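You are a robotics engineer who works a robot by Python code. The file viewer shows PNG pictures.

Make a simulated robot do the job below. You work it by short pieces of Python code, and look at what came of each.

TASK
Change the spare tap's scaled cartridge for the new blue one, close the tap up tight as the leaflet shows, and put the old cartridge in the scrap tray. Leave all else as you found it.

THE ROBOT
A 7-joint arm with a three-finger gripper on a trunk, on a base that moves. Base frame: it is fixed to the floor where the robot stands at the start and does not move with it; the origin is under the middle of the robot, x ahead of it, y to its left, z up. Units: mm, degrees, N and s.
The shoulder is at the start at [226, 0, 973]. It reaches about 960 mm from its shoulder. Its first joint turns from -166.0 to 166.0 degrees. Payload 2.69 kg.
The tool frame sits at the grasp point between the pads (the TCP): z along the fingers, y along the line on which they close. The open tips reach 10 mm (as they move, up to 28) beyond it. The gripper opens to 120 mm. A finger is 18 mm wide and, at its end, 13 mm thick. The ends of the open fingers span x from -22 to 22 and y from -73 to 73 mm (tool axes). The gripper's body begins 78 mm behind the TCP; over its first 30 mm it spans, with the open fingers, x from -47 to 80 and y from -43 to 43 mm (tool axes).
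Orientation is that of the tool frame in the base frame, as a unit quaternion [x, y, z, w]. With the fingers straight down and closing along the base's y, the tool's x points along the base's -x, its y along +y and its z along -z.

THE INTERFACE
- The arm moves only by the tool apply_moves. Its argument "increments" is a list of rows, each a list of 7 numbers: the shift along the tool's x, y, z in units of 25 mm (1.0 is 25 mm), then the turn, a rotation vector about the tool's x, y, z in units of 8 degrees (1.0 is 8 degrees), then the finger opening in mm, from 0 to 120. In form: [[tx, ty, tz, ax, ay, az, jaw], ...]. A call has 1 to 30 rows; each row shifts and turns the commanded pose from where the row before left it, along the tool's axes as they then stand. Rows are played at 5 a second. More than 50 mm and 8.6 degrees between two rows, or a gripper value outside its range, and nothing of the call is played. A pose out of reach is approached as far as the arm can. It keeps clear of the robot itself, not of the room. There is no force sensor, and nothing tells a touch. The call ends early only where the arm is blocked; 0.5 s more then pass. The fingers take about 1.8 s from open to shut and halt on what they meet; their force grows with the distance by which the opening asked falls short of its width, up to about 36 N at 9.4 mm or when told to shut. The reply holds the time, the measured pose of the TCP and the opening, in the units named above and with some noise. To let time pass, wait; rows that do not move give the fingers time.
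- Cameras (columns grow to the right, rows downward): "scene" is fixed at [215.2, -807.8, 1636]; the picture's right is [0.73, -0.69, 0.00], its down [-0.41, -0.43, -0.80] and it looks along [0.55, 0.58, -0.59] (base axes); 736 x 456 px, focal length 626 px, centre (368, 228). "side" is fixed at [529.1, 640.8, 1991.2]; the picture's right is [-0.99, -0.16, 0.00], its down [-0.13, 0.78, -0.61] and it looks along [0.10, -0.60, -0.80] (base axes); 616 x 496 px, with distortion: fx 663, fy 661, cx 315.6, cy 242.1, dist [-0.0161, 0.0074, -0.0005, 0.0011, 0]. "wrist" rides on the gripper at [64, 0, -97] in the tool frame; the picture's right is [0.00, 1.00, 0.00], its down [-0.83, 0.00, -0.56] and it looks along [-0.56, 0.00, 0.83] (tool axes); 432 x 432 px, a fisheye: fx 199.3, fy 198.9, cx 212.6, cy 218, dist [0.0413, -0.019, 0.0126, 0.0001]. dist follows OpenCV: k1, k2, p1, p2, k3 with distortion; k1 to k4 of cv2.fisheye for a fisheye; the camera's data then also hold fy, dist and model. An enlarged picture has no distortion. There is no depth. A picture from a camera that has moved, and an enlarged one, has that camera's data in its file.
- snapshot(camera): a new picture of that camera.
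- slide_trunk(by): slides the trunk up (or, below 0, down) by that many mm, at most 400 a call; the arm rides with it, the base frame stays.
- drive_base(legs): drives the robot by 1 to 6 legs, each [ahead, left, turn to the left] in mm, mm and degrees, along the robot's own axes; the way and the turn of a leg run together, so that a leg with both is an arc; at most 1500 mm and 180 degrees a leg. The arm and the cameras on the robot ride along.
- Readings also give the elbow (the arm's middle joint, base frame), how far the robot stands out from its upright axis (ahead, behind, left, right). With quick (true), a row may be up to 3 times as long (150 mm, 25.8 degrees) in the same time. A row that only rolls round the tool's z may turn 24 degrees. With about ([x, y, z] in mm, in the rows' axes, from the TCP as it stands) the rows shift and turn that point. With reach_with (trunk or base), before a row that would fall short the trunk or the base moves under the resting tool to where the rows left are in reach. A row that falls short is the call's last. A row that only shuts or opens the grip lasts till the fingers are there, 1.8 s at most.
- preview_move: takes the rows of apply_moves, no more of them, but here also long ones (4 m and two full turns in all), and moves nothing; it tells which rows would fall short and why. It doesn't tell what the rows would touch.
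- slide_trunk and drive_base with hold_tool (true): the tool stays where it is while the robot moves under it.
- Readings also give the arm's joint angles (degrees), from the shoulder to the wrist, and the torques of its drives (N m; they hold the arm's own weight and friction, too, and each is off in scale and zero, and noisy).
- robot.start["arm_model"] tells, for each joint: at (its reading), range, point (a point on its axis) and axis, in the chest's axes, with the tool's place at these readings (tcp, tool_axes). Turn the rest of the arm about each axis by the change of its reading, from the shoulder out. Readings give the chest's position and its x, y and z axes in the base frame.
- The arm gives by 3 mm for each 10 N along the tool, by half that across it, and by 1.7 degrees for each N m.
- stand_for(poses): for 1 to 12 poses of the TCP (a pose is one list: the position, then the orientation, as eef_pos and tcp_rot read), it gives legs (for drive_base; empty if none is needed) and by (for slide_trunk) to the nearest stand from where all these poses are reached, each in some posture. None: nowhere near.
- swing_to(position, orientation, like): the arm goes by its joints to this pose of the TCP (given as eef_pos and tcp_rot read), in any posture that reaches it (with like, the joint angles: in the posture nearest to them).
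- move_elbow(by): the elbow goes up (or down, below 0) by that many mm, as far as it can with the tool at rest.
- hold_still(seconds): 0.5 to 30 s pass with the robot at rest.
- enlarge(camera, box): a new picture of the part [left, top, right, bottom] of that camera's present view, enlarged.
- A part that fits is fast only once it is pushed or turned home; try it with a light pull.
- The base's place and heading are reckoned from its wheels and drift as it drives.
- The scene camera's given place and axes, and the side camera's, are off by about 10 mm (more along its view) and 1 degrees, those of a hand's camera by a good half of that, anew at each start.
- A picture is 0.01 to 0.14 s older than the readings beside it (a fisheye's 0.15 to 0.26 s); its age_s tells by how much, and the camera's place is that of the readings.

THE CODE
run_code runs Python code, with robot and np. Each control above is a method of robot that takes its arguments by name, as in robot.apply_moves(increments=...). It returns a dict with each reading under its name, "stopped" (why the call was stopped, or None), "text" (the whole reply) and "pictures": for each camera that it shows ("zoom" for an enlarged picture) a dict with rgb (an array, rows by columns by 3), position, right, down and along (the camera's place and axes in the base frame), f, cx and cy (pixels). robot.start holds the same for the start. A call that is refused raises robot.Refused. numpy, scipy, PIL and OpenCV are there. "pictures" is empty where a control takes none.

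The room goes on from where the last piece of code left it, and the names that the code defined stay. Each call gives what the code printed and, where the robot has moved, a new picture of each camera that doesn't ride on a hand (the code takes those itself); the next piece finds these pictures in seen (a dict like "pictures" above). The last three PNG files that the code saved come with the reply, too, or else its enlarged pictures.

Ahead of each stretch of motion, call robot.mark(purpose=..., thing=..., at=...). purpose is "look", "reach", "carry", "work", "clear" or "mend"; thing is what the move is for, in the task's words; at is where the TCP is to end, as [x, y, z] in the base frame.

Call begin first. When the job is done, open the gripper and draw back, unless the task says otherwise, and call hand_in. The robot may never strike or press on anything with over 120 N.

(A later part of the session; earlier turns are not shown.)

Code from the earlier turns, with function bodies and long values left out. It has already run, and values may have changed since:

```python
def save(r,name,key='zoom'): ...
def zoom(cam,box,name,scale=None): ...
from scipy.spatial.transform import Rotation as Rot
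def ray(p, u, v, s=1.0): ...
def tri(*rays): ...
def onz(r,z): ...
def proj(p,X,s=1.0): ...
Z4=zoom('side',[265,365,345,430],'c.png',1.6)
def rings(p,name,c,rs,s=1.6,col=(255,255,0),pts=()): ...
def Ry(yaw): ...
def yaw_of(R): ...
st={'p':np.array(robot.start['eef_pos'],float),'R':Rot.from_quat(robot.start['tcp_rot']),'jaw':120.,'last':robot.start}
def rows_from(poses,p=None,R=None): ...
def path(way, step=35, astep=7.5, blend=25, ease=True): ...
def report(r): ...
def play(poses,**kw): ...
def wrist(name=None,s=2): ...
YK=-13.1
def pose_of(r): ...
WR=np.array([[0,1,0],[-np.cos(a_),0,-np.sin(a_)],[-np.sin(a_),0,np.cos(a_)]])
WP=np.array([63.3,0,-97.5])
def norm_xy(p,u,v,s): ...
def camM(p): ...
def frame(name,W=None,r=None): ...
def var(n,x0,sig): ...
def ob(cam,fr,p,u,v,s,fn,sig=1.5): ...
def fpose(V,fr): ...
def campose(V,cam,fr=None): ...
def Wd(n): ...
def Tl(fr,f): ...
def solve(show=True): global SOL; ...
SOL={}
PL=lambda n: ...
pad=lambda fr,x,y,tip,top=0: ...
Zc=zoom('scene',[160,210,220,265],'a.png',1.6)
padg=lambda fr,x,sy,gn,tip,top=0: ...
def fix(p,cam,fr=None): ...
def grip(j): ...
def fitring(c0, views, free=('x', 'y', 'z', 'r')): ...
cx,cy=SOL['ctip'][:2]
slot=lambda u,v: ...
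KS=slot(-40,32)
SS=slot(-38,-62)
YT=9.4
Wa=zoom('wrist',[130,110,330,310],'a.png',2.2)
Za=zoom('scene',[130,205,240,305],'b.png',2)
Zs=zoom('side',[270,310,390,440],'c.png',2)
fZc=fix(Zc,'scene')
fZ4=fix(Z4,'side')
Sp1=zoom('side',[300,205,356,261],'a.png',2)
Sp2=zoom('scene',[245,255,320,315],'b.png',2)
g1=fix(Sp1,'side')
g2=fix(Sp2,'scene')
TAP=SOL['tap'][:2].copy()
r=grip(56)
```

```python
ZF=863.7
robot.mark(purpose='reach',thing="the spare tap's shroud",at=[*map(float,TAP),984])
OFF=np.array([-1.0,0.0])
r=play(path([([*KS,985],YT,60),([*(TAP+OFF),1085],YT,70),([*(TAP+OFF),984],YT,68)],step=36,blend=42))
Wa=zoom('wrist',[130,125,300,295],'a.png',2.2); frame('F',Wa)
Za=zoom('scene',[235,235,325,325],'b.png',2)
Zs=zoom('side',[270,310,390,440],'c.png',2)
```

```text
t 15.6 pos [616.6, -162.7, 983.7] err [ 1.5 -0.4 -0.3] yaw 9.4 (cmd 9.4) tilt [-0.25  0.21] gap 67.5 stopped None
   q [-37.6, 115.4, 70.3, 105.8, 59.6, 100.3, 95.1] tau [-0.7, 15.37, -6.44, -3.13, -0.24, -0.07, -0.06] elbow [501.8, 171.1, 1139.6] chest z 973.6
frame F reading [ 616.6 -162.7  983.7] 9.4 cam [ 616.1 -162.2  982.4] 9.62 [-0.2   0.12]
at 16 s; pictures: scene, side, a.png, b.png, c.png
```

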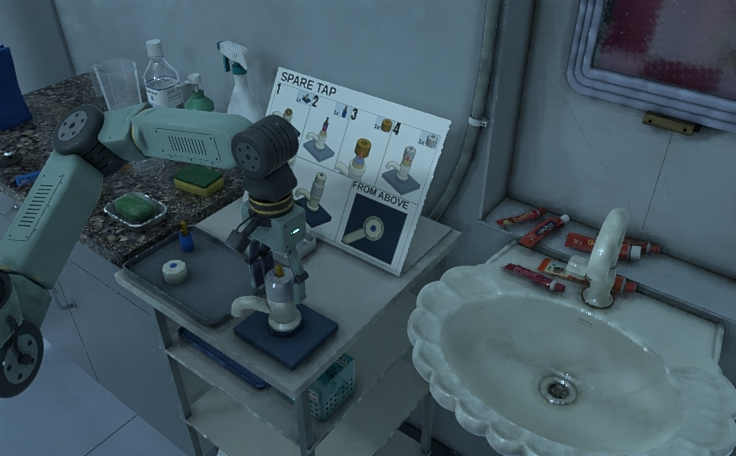

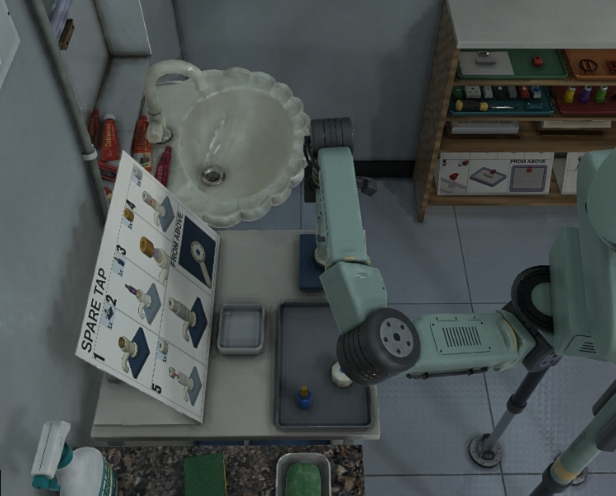

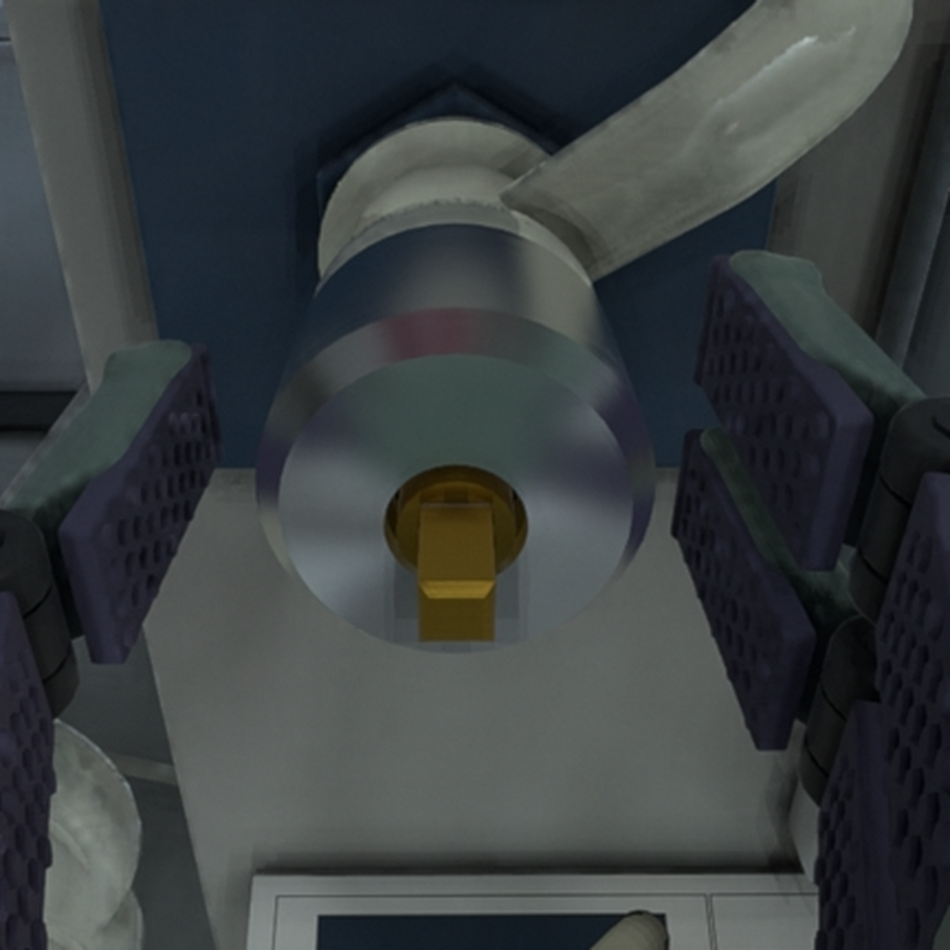

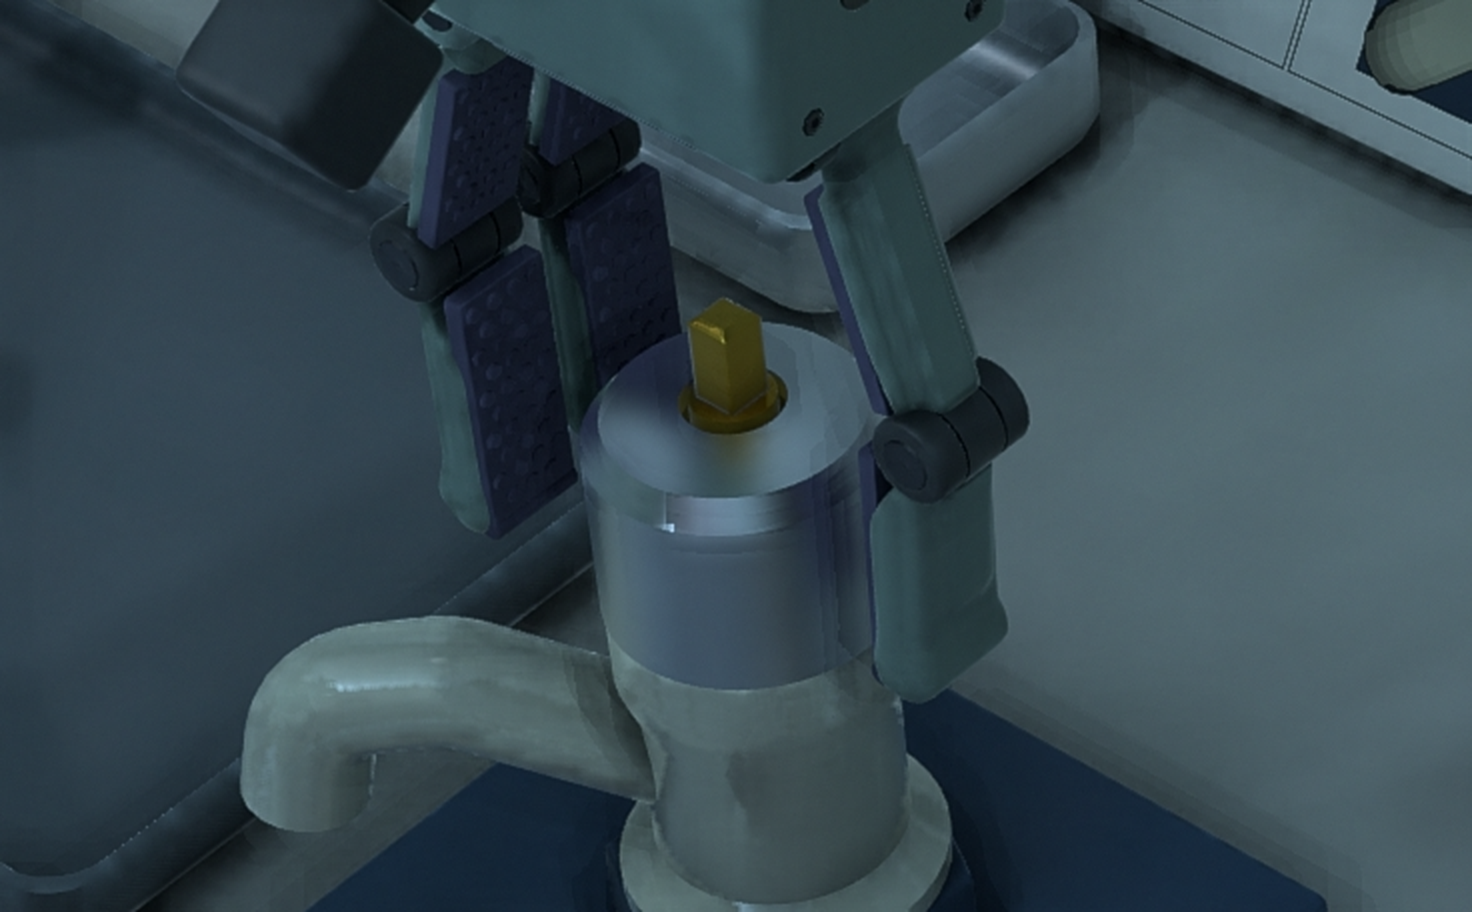

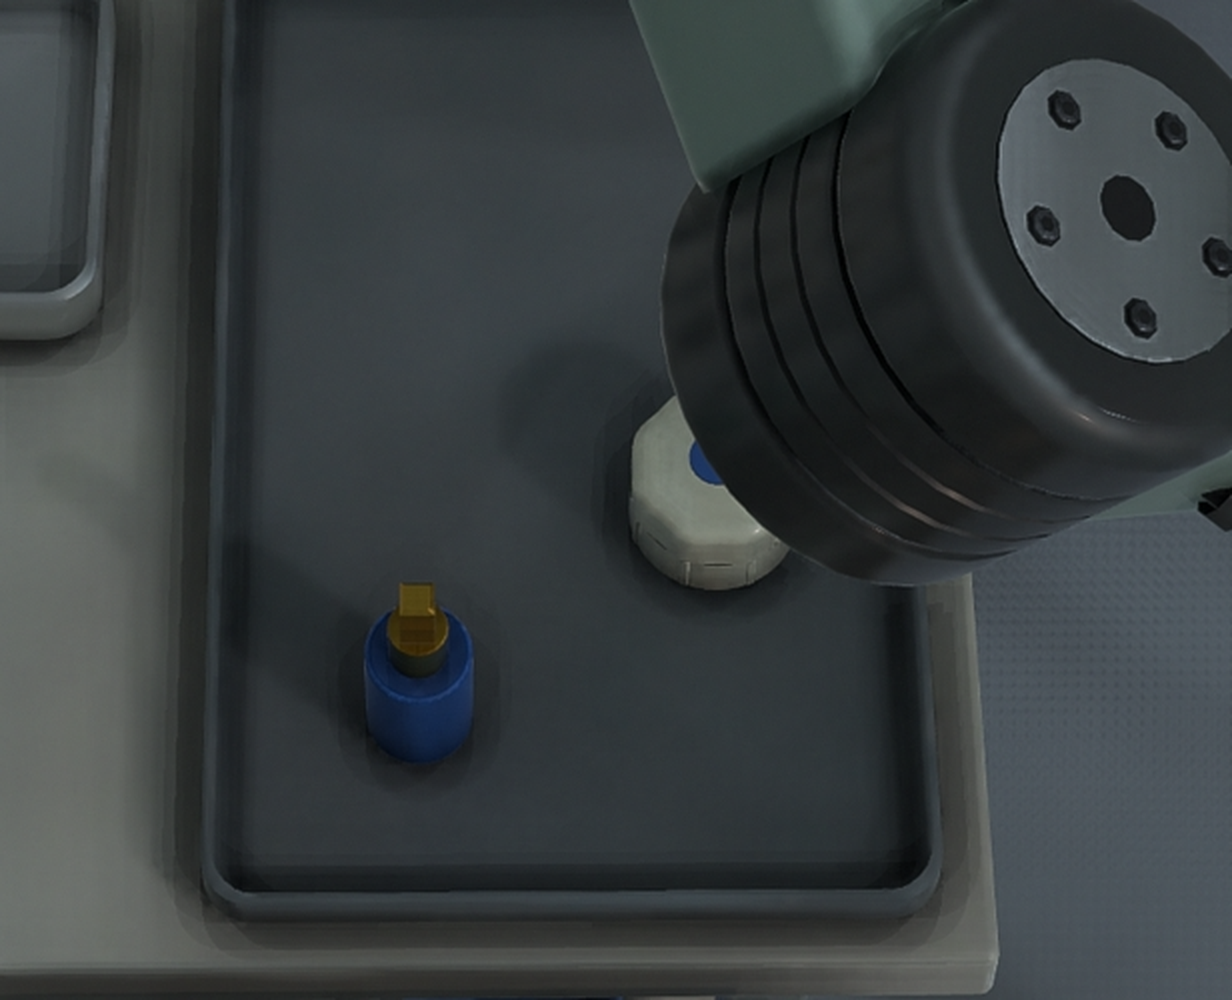

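```python
var('zsp',[1005.7],3)
SP=lambda V:np.array([V['tap'][0],V['tap'][1],V['zsp'][0]])
ob('wrist','F',Wa,457,617,2.2,SP,3); ob('side',None,Sp1,632,259,2,SP,3); ob('scene',None,Sp2,680,169,2,SP,3)
var('zsh',[987],3)
SH=lambda V:np.array([V['tap'][0],V['tap'][1],V['zsh'][0]])
solve(False); print({k:SOL[k].round(1) for k in ('tap','ctip','zpl','kn','zsp')})
pF,RF=fpose(SOL,'F'); print('tap in tool',RF.inv().apply(SP(SOL)-pF))
r=grip(36)
Wsh0=zoom('wrist',[130,125,300,295],'a.png',2.2); SH0=dict(p=st['p'].copy(),meas=pose_of(r),W=Wsh0)
robot.mark(purpose='carry',thing="the spare tap's shroud",at=[*map(float,SS),898])
r=play(path([([*(TAP+OFF),1052],YT,36)],step=9))
Wsh1=zoom('wrist',[130,125,300,295],'b.png',2.2)
Za=zoom('scene',[235,225,345,345],'c.png',2)
```

```text
{'tap': array([ 616.2, -162.2, 1021.7]), 'ctip': array([612. , 150.7, 927.2]), 'zpl': array([873.1]), 'kn': array([-1.5,  0. , -0.3]), 'zsp': array([1005.9])}
tap in tool [  0.05773276   0.48862598 -22.91166615]
t 16.6 pos [616.7, -162.7, 983.8] err [ 1.6 -0.4 -0.2] yaw 9.5 (cmd 9.4) tilt [-0.25  0.21] gap 47.9 stopped None
   q [-37.6, 115.4, 70.3, 105.8, 59.5, 100.3, 95.0] tau [-0.63, 15.87, -6.18, -2.78, -0.2, -0.07, -0.11] elbow [501.8, 171.1, 1139.6] chest z 973.6
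t 18.9 pos [615.3, -162.1, 1051.1] err [ 0.2  0.2 -0.9] yaw 9.4 (cmd 9.4) tilt [-0.25  0.21] gap 47.9 stopped None
   q [-36.0, 119.8, 65.7, 97.6, 55.5, 107.0, 97.2] tau [0.07, 15.77, -5.84, -3.18, -0.21, -0.08, -0.09] elbow [491.6, 153.0, 1164.9] chest z 973.6
at 19 s; pictures: scene, side, a.png, b.png, c.png
```

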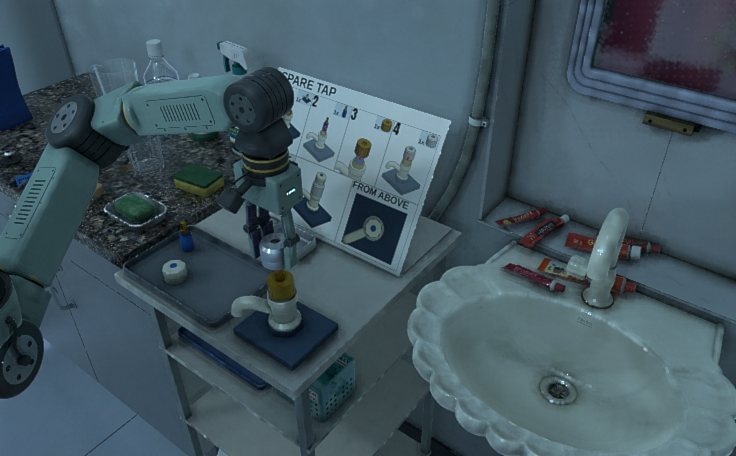

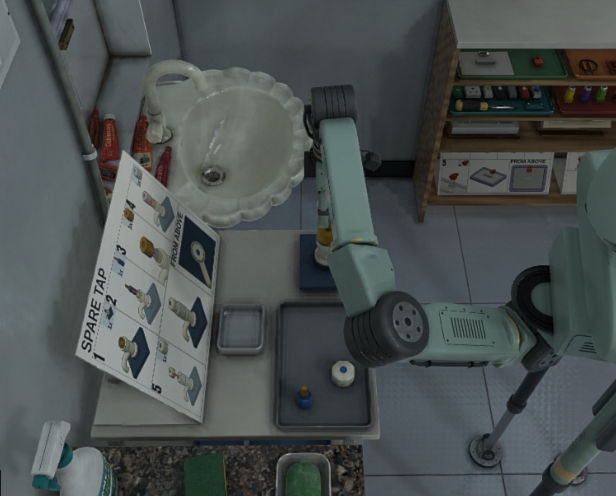

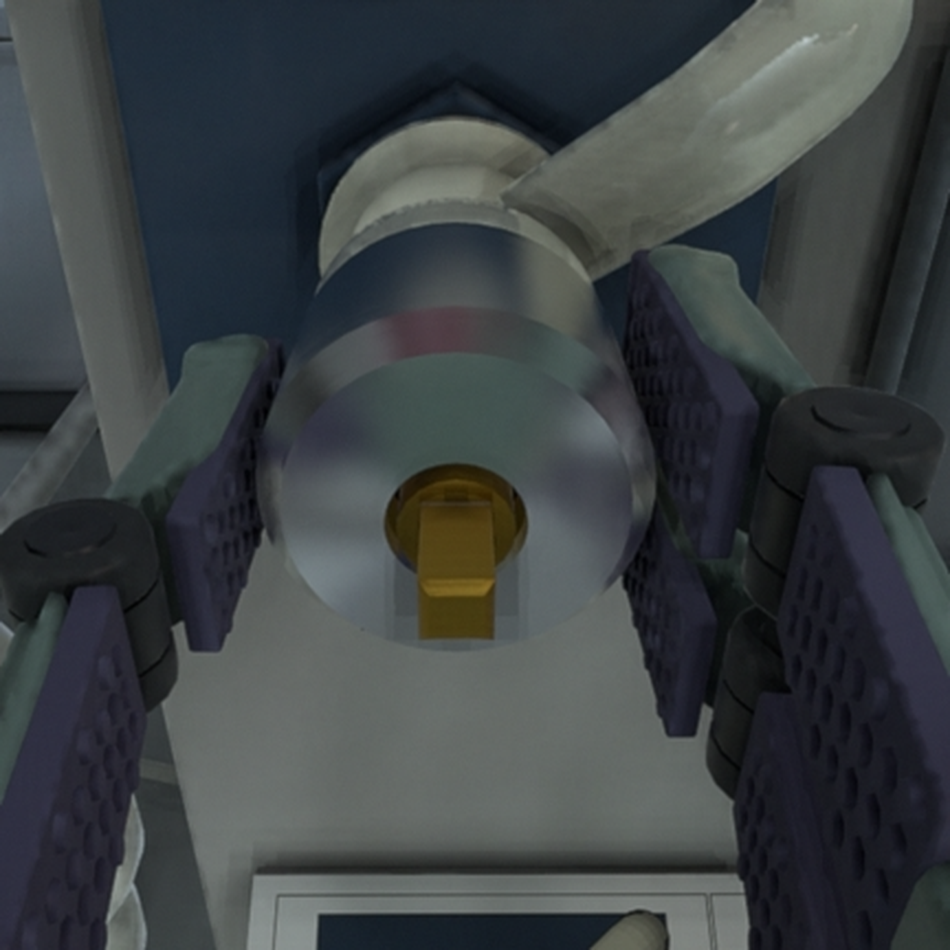

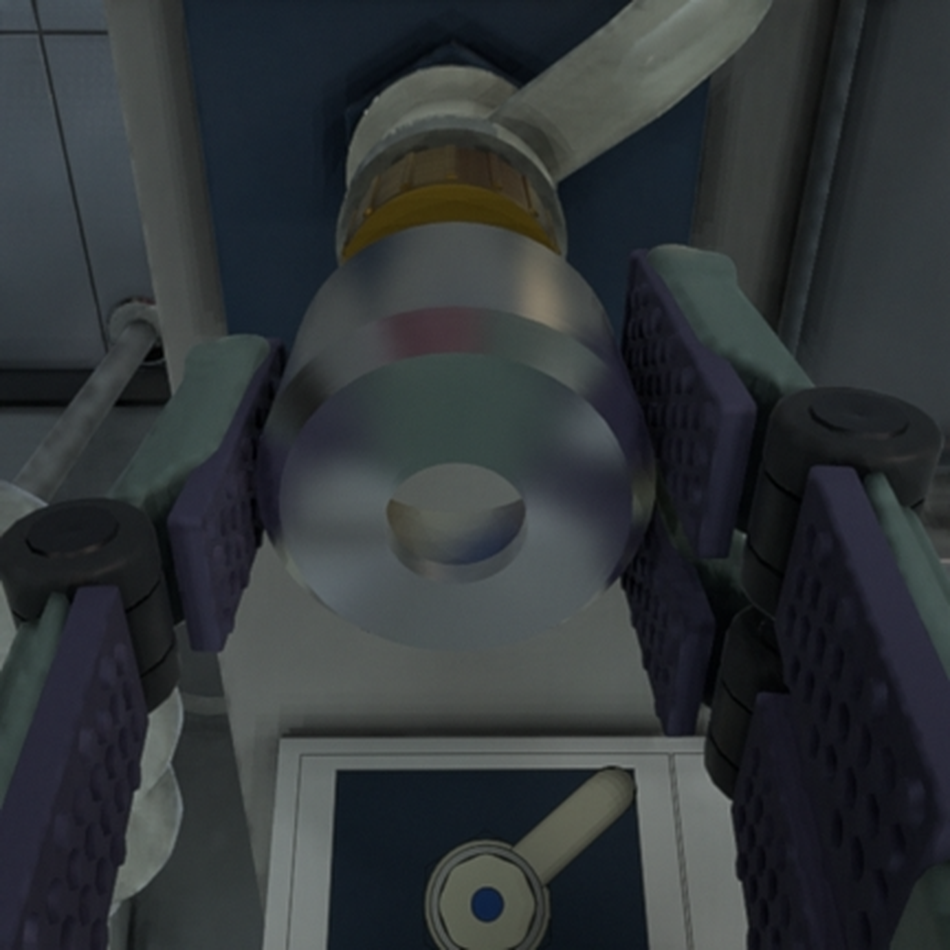

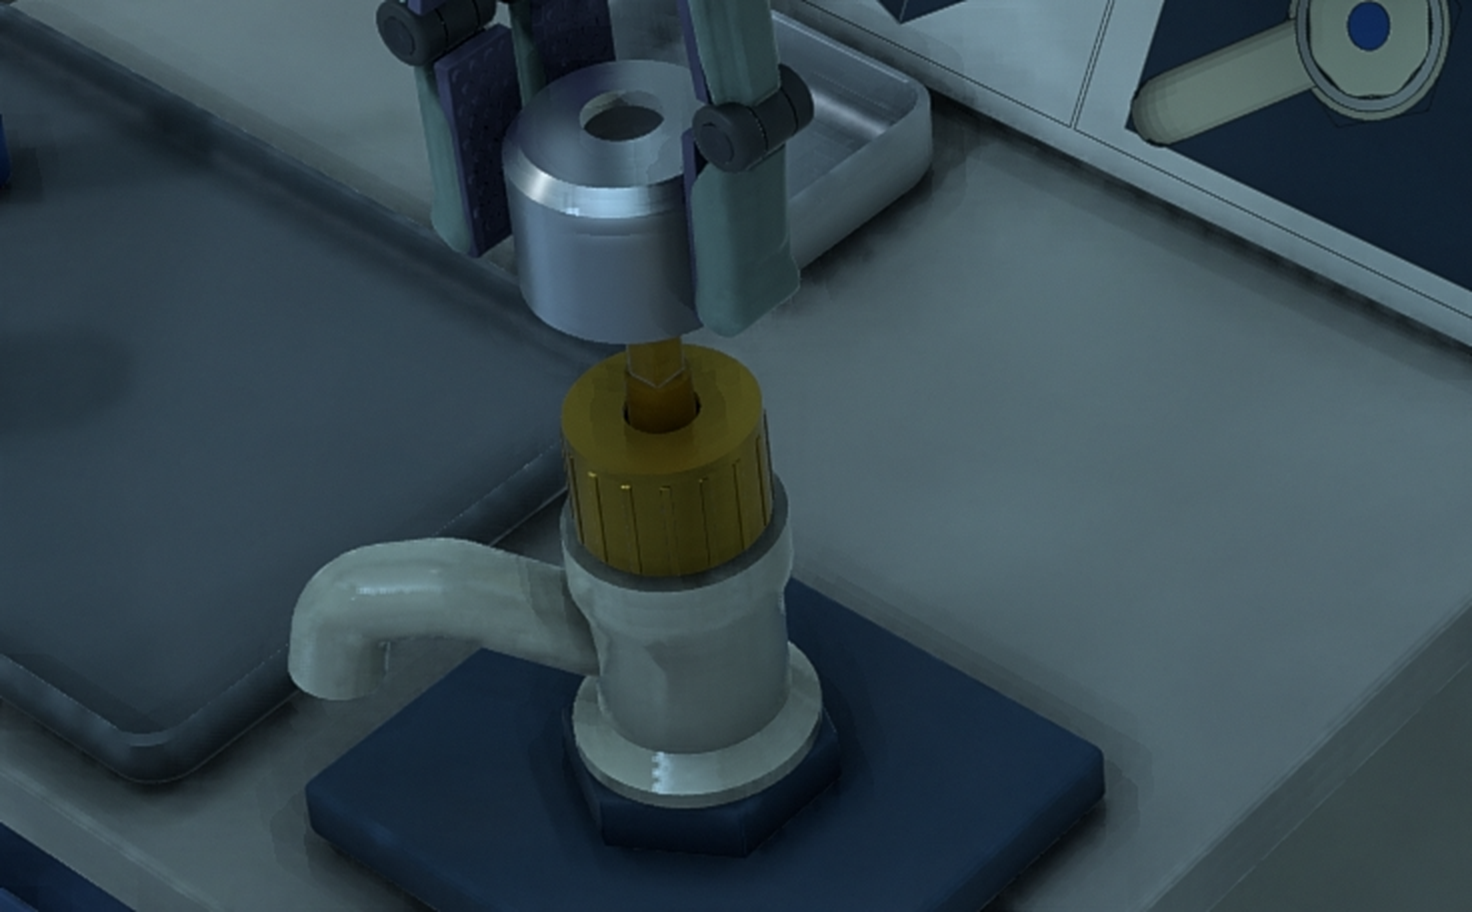

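```python
r=play(path([([*(TAP+OFF),1060],YT,36),([*SS,1020],YT,36),([*SS,905],YT,36)],step=34,blend=40,ease=True)+[(np.array([*SS,899.5]),Ry(YT),36),(np.array([*SS,897]),Ry(YT),36)])
Wa=zoom('wrist',[130,125,300,295],'c.png',2.2)
Sn1=zoom('side',[300,205,356,261],'a.png',2)
Sn2=zoom('scene',[245,255,320,315],'b.png',2)
```

```text
t 21.6 pos [565.8, -3.8, 896.8] err [ 0.7 -0.9 -0.2] yaw 9.4 (cmd 9.4) tilt [-0.25  0.21] gap 47.9 stopped None
   q [-66.5, 102.5, 67.9, 128.4, 66.1, 99.1, 104.4] tau [-0.85, 13.74, -5.68, -2.1, -0.09, -0.19, -0.11] elbow [394.6, 306.3, 1060.5] chest z 971.7
at 22 s; pictures: scene, side, c.png, a.png, b.png
```

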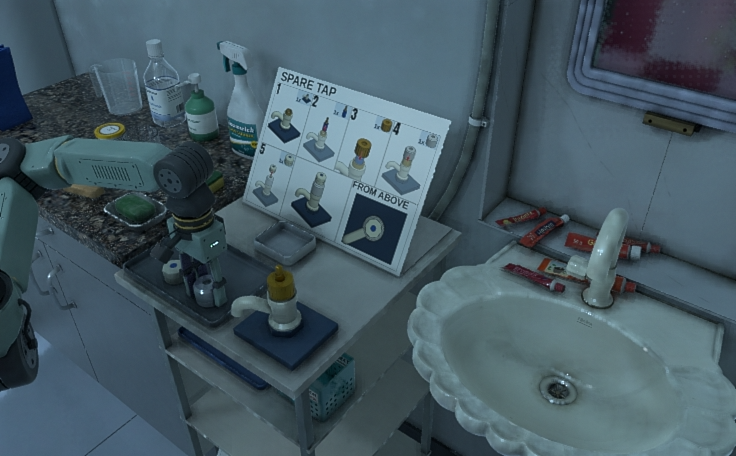

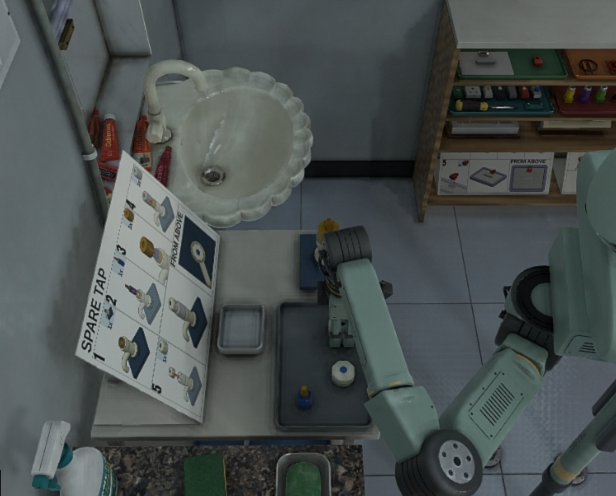

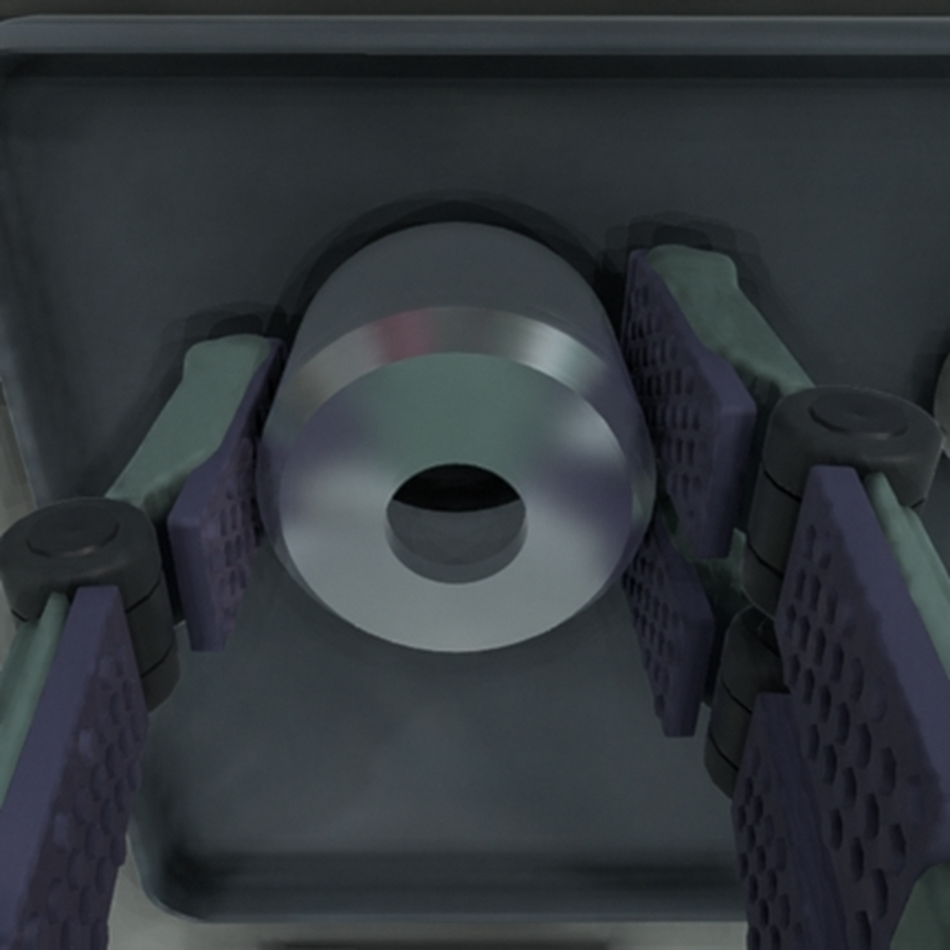

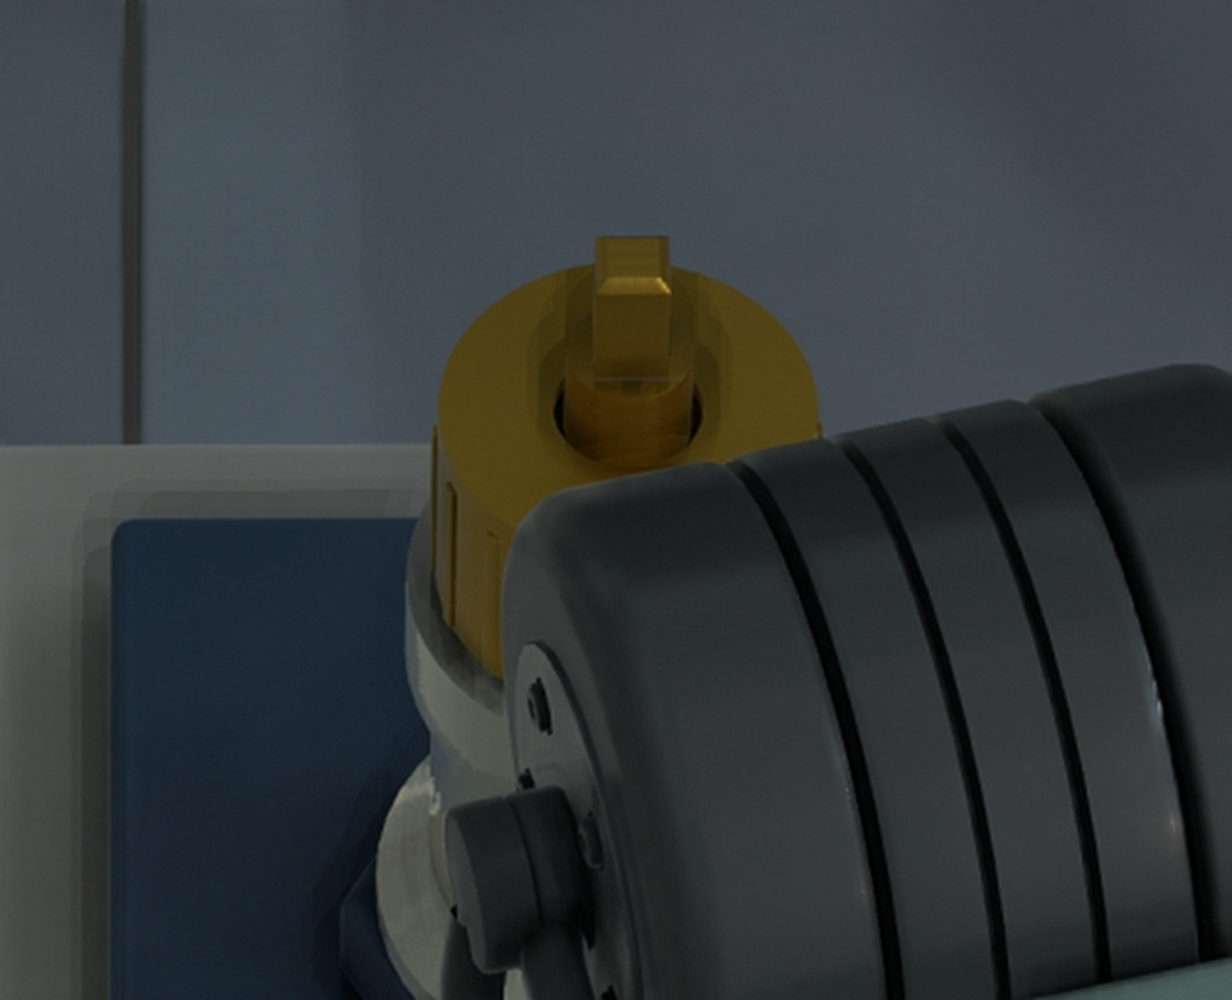

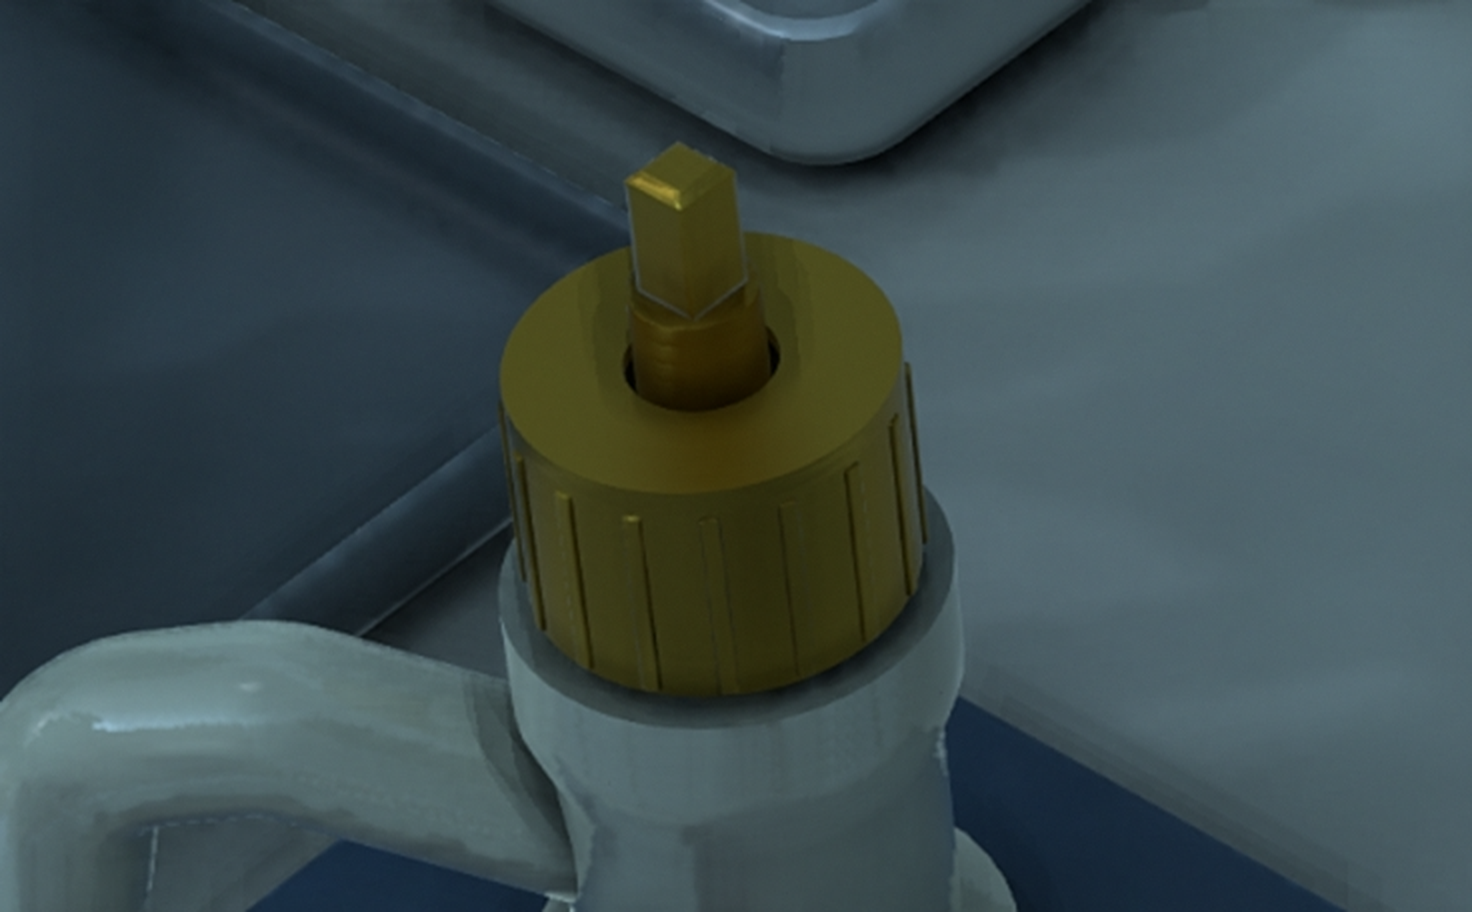

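```python
g1=fix(Sn1,'side');g2=fix(Sn2,'scene');TAP=SOL['tap'][:2].copy()
print('nut top',fitring((*TAP,980,21),[(g1,[(438,415),(480,315),(570,268),(760,303),(818,410)],2),(g2,[(500,378),(560,462),(690,493),(830,452),(902,340),(770,233)],2)]))
print('nut top',fitring((*TAP,980,21),[(g2,[(500,378),(560,462),(690,493),(830,452),(902,340),(770,233)],2)],('z','r')))
print('nut bottom',fitring((*TAP,952,21),[(g2,[(547,635),(610,680),(715,695),(820,672),(905,605)],2)],('z',)))
print('nut hole',fitring((*TAP,980,8),[(g2,[(623,368),(700,411),(780,352)],2)],('z','r')))
robot.mark(purpose='clear',thing="the spare tap's shroud",at=[*map(float,SS),960])
r=play([(np.array([*SS,896.3]),Ry(YT),63)])
SHS=dict(p=st['p'].copy(),meas=pose_of(r))
Y0=-58
robot.mark(purpose='reach',thing="the spare tap's brass nut",at=[*map(float,TAP),983])
pp=path([([*SS,975],YT,63),([*(TAP+OFF),1075],Y0+10,63),([*(TAP+OFF),1025],Y0,62),([*(TAP+OFF),983],Y0,60)],step=34,blend=35)
print([p[0].round(0).tolist() for p in pp])
print(robot.preview_move(increments=rows_from(pp+[(pp[-1][0],Ry(y),60) for y in np.linspace(Y0,265,15)[1:]])[:30])['text'])
```

```text
nut top (array([ 616.35, -161.97,  979.96,   20.66]), array([-0.02, -0.07, -0.18,  0.1 ,  0.12,  0.09, -0.35,  0.07,  0.13,
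        0.07,  0.05]))
nut top (array([ 616.19, -162.17,  980.21,   20.67]), array([ 0.05, -0.36,  0.09,  0.16,  0.07, -0.01]))
nut bottom (array([ 616.19, -162.17,  952.34,   21.  ]), array([-0.08,  0.04, -0.07,  0.1 , -0.05]))
nut hole (array([ 616.19, -162.17,  980.14,    8.1 ]), array([-0.02, -0.  ,  0.02]))
t 22.1 pos [566.4, -1.8, 896.0] err [ 1.3  1.1 -0.3] yaw 9.4 (cmd 9.4) tilt [-0.25  0.21] gap 62.7 stopped None
   q [-66.5, 102.4, 68.0, 128.4, 66.2, 99.0, 104.3] tau [-0.33, 13.87, -5.8, -2.01, -0.11, -0.18, -0.12] elbow [393.3, 307.3, 1062.3] chest z 971.7
[[565.0, -3.0, 914.0], [565.0, -3.0, 945.0], [568.0, -11.0, 973.0], [572.0, -25.0, 989.0], [578.0, -44.0, 1001.0], [584.0, -63.0, 1013.0], [590.0, -83.0, 1025.0], [596.0, -102.0, 1037.0], [602.0, -121.0, 1049.0], [608.0, -140.0, 1061.0], [613.0, -156.0, 1067.0], [615.0, -162.0, 1046.0], [615.0, -162.0, 1014.0], [615.0, -162.0, 992.0], [615.0, -162.0, 983.0]]
every row is in reach
at 22 s; pictures: scene, side
```

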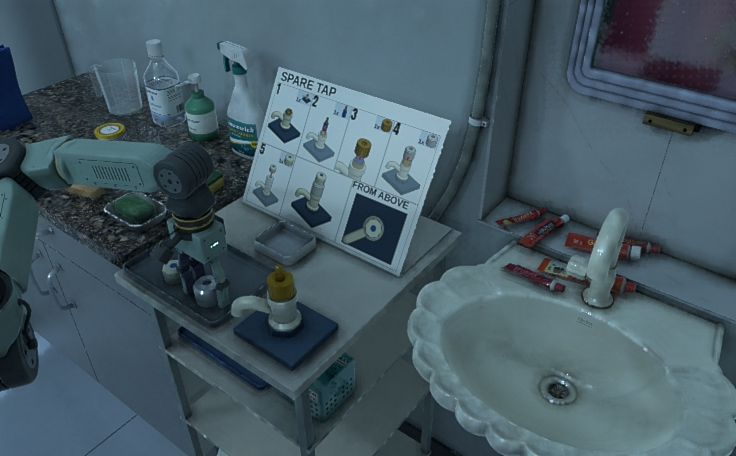

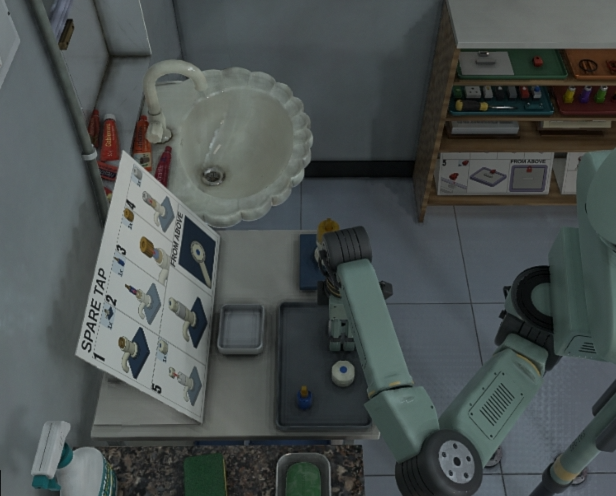

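```python
r=play(pp)
Wa=zoom('wrist',[130,125,300,295],'a.png',2.2); frame('G',Wa)
Za=zoom('scene',[235,235,325,325],'b.png',2)
```

```text
t 25.6 pos [616.5, -163.1, 983.4] err [ 1.3 -0.9  0.4] yaw -58.3 (cmd -58.0) tilt [0. 0.] gap 60.4 stopped None
   q [-34.4, 108.0, 65.3, 106.0, 64.8, 107.4, 158.9] tau [-0.61, 16.26, -6.36, -1.94, -0.06, -0.25, -0.06] elbow [524.4, 163.9, 1096.4] chest z 971.8
frame G reading [ 616.5 -163.1  983.4] -58.25 cam [ 617.1 -161.9  982.4] -58.05 [-0.04  0.08]
at 26 s; pictures: scene, side, a.png, b.png
```

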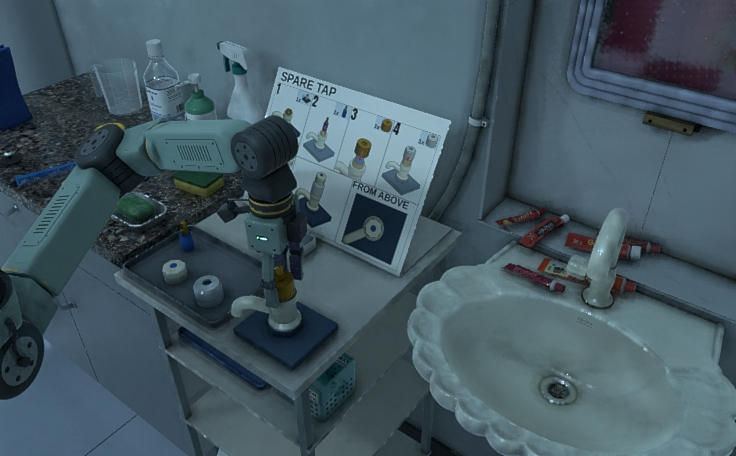

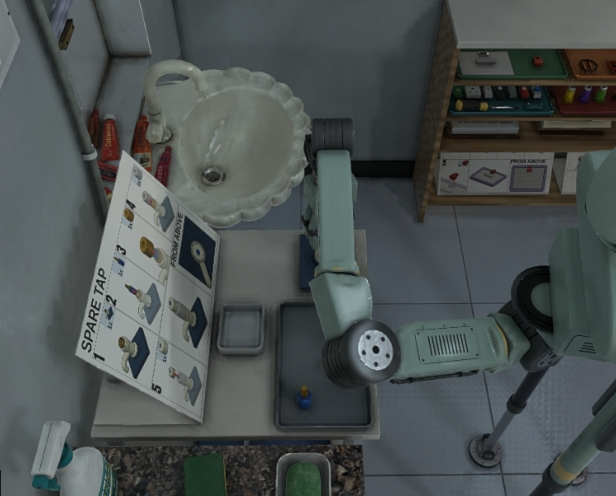

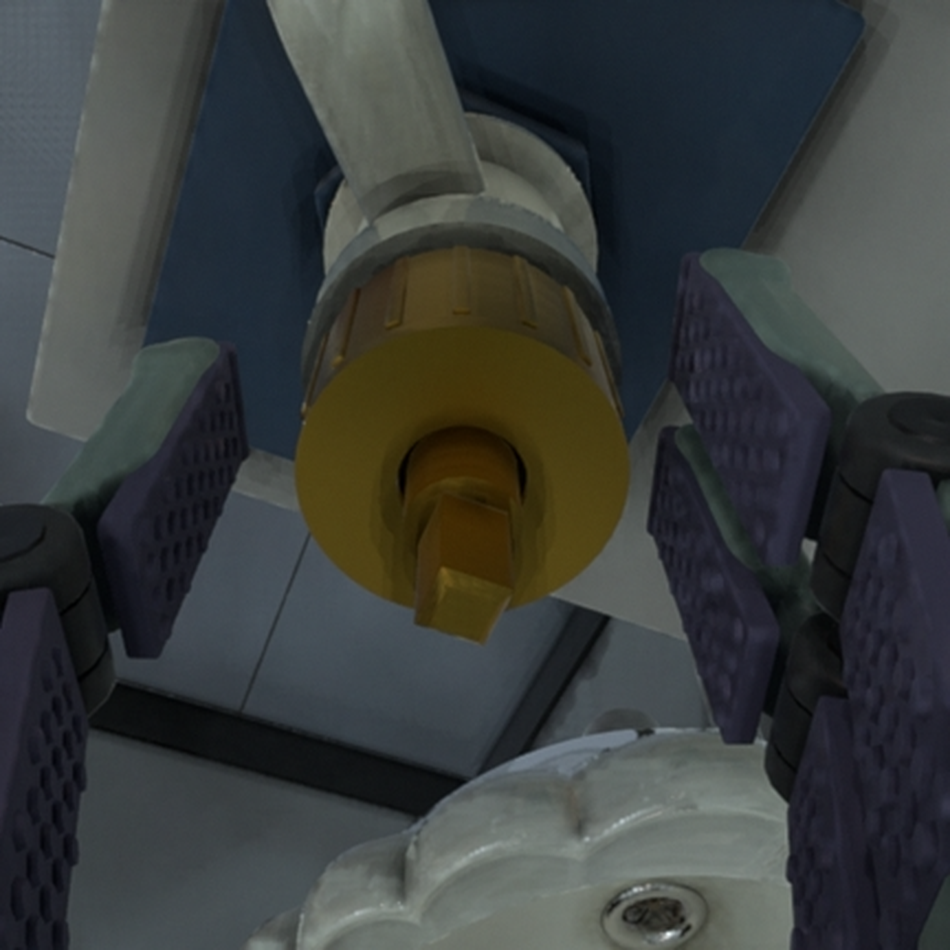

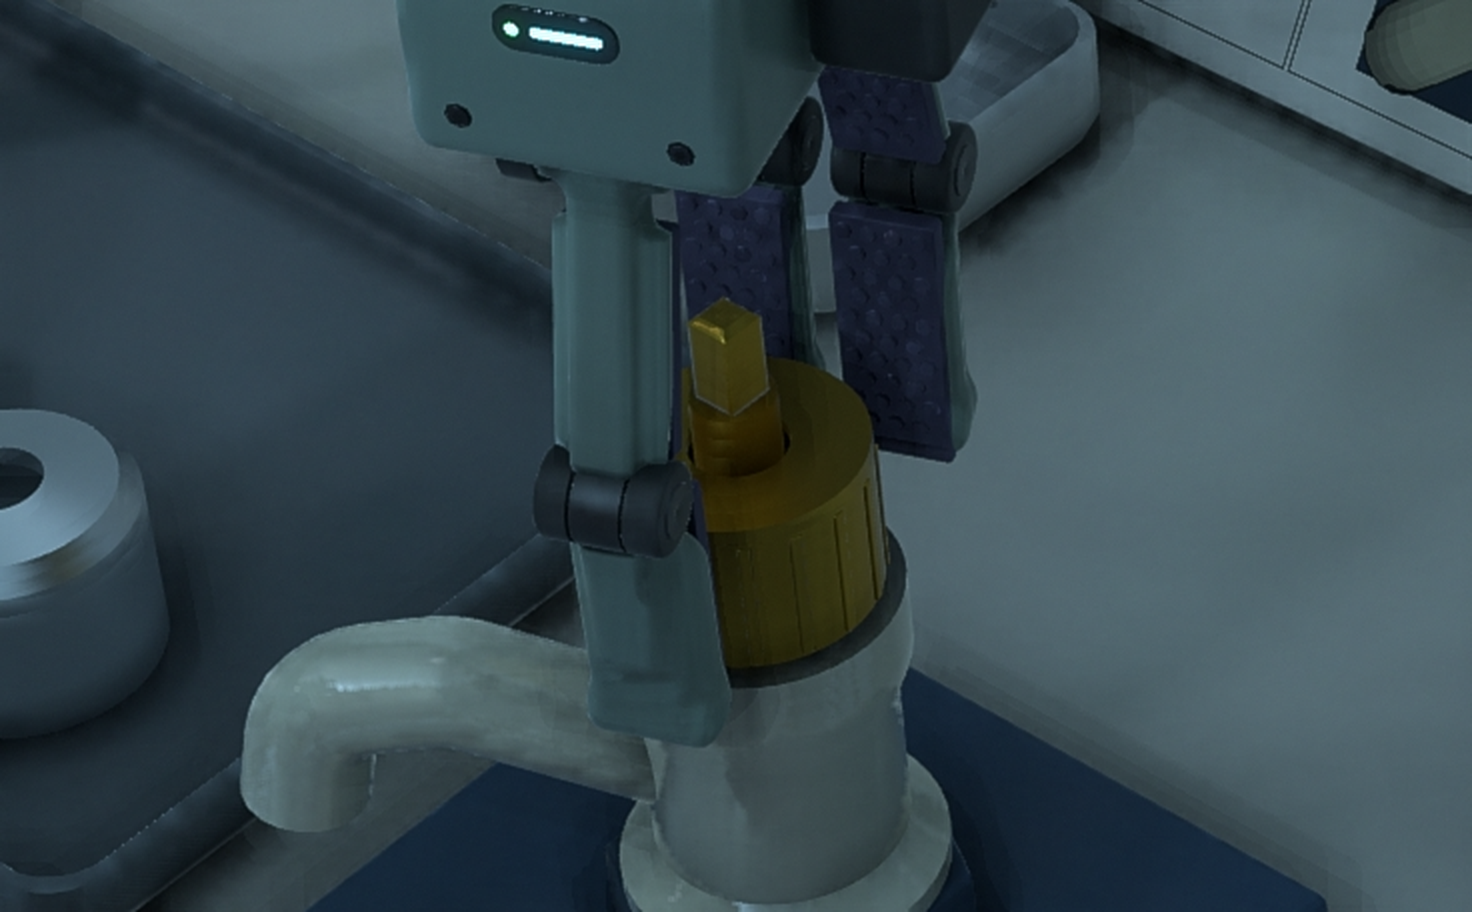

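```python
ob('wrist','G',Wa,465,608,2.2,SP,3); ob('wrist','G',Wa,866,15,2.2,PL('P4'),3); ob('wrist','G',Wa,26,424,2.2,Wd('tc'),3)
solve(False); print({k:SOL[k].round(1) for k in ('tap','ctip','zpl','kn','zsp','wrist_p','wrist_r')})
pG,RG=fpose(SOL,'G'); print('tap in tool',RG.inv().apply(SP(SOL)-pG),pG)
def toolcam(p):
    # wrist picture in tool coordinates, flipped so that z is 'up' (x'=-x, y'=y, z'=-z)
    q=dict(p); dr=Rot.from_rotvec(np.radians(SOL['wrist_r'])).as_matrix(); M=dr@WR; F=np.array([-1,1,-1.])
    q['position']=(WP+SOL['wrist_p'])*F; q['right'],q['down'],q['along']=M*F; return q
tW=toolcam(Wa)
print('nut top in hand (fwd,left,up,r)',fitring((0,0,-3,20.67),[(tW,[(295,472),(340,368),(460,324),(585,370),(630,478),(590,565),(340,563)],2.2)],('x','y','z')))
tW=toolcam(Wsh1)
print('shroud top in hand',fitring((0,0,3,20.87),[(tW,[(279,500),(330,398),(455,352),(585,400),(633,500),(580,610),(456,651),(330,610)],2.2)],('x','y','z')))
```

```text
{'tap': array([ 616.8, -162.1, 1021.1]), 'ctip': array([611.9, 151.3, 927.3]), 'zpl': array([873.1]), 'kn': array([-1.4, -0. , -0.6]), 'zsp': array([1005.3]), 'wrist_p': array([-1.8,  0. , -3. ]), 'wrist_r': array([-0.6, -0.4,  0.2])}
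tap in tool [  0.3819202    0.70456734 -22.38325689] [ 616.43827033 -162.74195739  982.90437265]
nut top in hand (fwd,left,up,r) (array([ 0.32,  1.34, -4.1 , 20.67]), array([ 0.15,  0.24, -0.09, -0.18, -0.06,  0.27, -0.35]))
shroud top in hand (array([ 1.02,  0.38,  3.  , 20.87]), array([-0.04, -0.09,  0.06, -0.02,  0.01,  0.08, -0.22,  0.22]))
at 26 s; pictures: none, as the robot has not moved
```

```python
NX=st['p'][:2]+st['R'].apply([0,0.8,0])[:2]; print(NX)
r=play([(np.array([*NX,983]),Ry(Y0),25)])
Wn0=zoom('wrist',[130,125,300,295],'a.png',2.2)
robot.mark(purpose='work',thing="the spare tap's brass nut",at=[*map(float,TAP),986])
r=play([(np.array([*NX,983]),Ry(Y0+a),25) for a in (3,8,15,23,31)])
Wa=zoom('wrist',[130,125,300,295],'b.png',2.2)
Za=zoom('scene',[230,235,350,370],'c.png',2)
```

```text
[ 615.87141539 -161.74775353]
t 26.5 pos [616.6, -163.0, 983.3] err [ 0.7 -1.3  0.3] yaw -58.4 (cmd -58.0) tilt [-0.04  0.16] gap 40.2 stopped None
   q [-34.4, 107.9, 65.3, 106.0, 64.8, 107.4, 158.9] tau [-0.43, 16.59, -6.47, -2.28, -0.13, -0.12, -0.08] elbow [526.0, 165.2, 1096.0] chest z 971.8
t 27.9 pos [616.7, -163.1, 983.4] err [ 0.8 -1.4  0.4] yaw -27.4 (cmd -27.0) tilt [-0.11  0.03] gap 40.2 stopped None
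   q [-36.6, 112.5, 68.6, 106.1, 61.7, 102.6, 130.3] tau [-2.48, 16.27, -5.71, -3.3, 0.6, 0.16, -0.17] elbow [510.8, 164.7, 1123.5] chest z 972.9
at 28 s; pictures: scene, side, a.png, b.png, c.png
```

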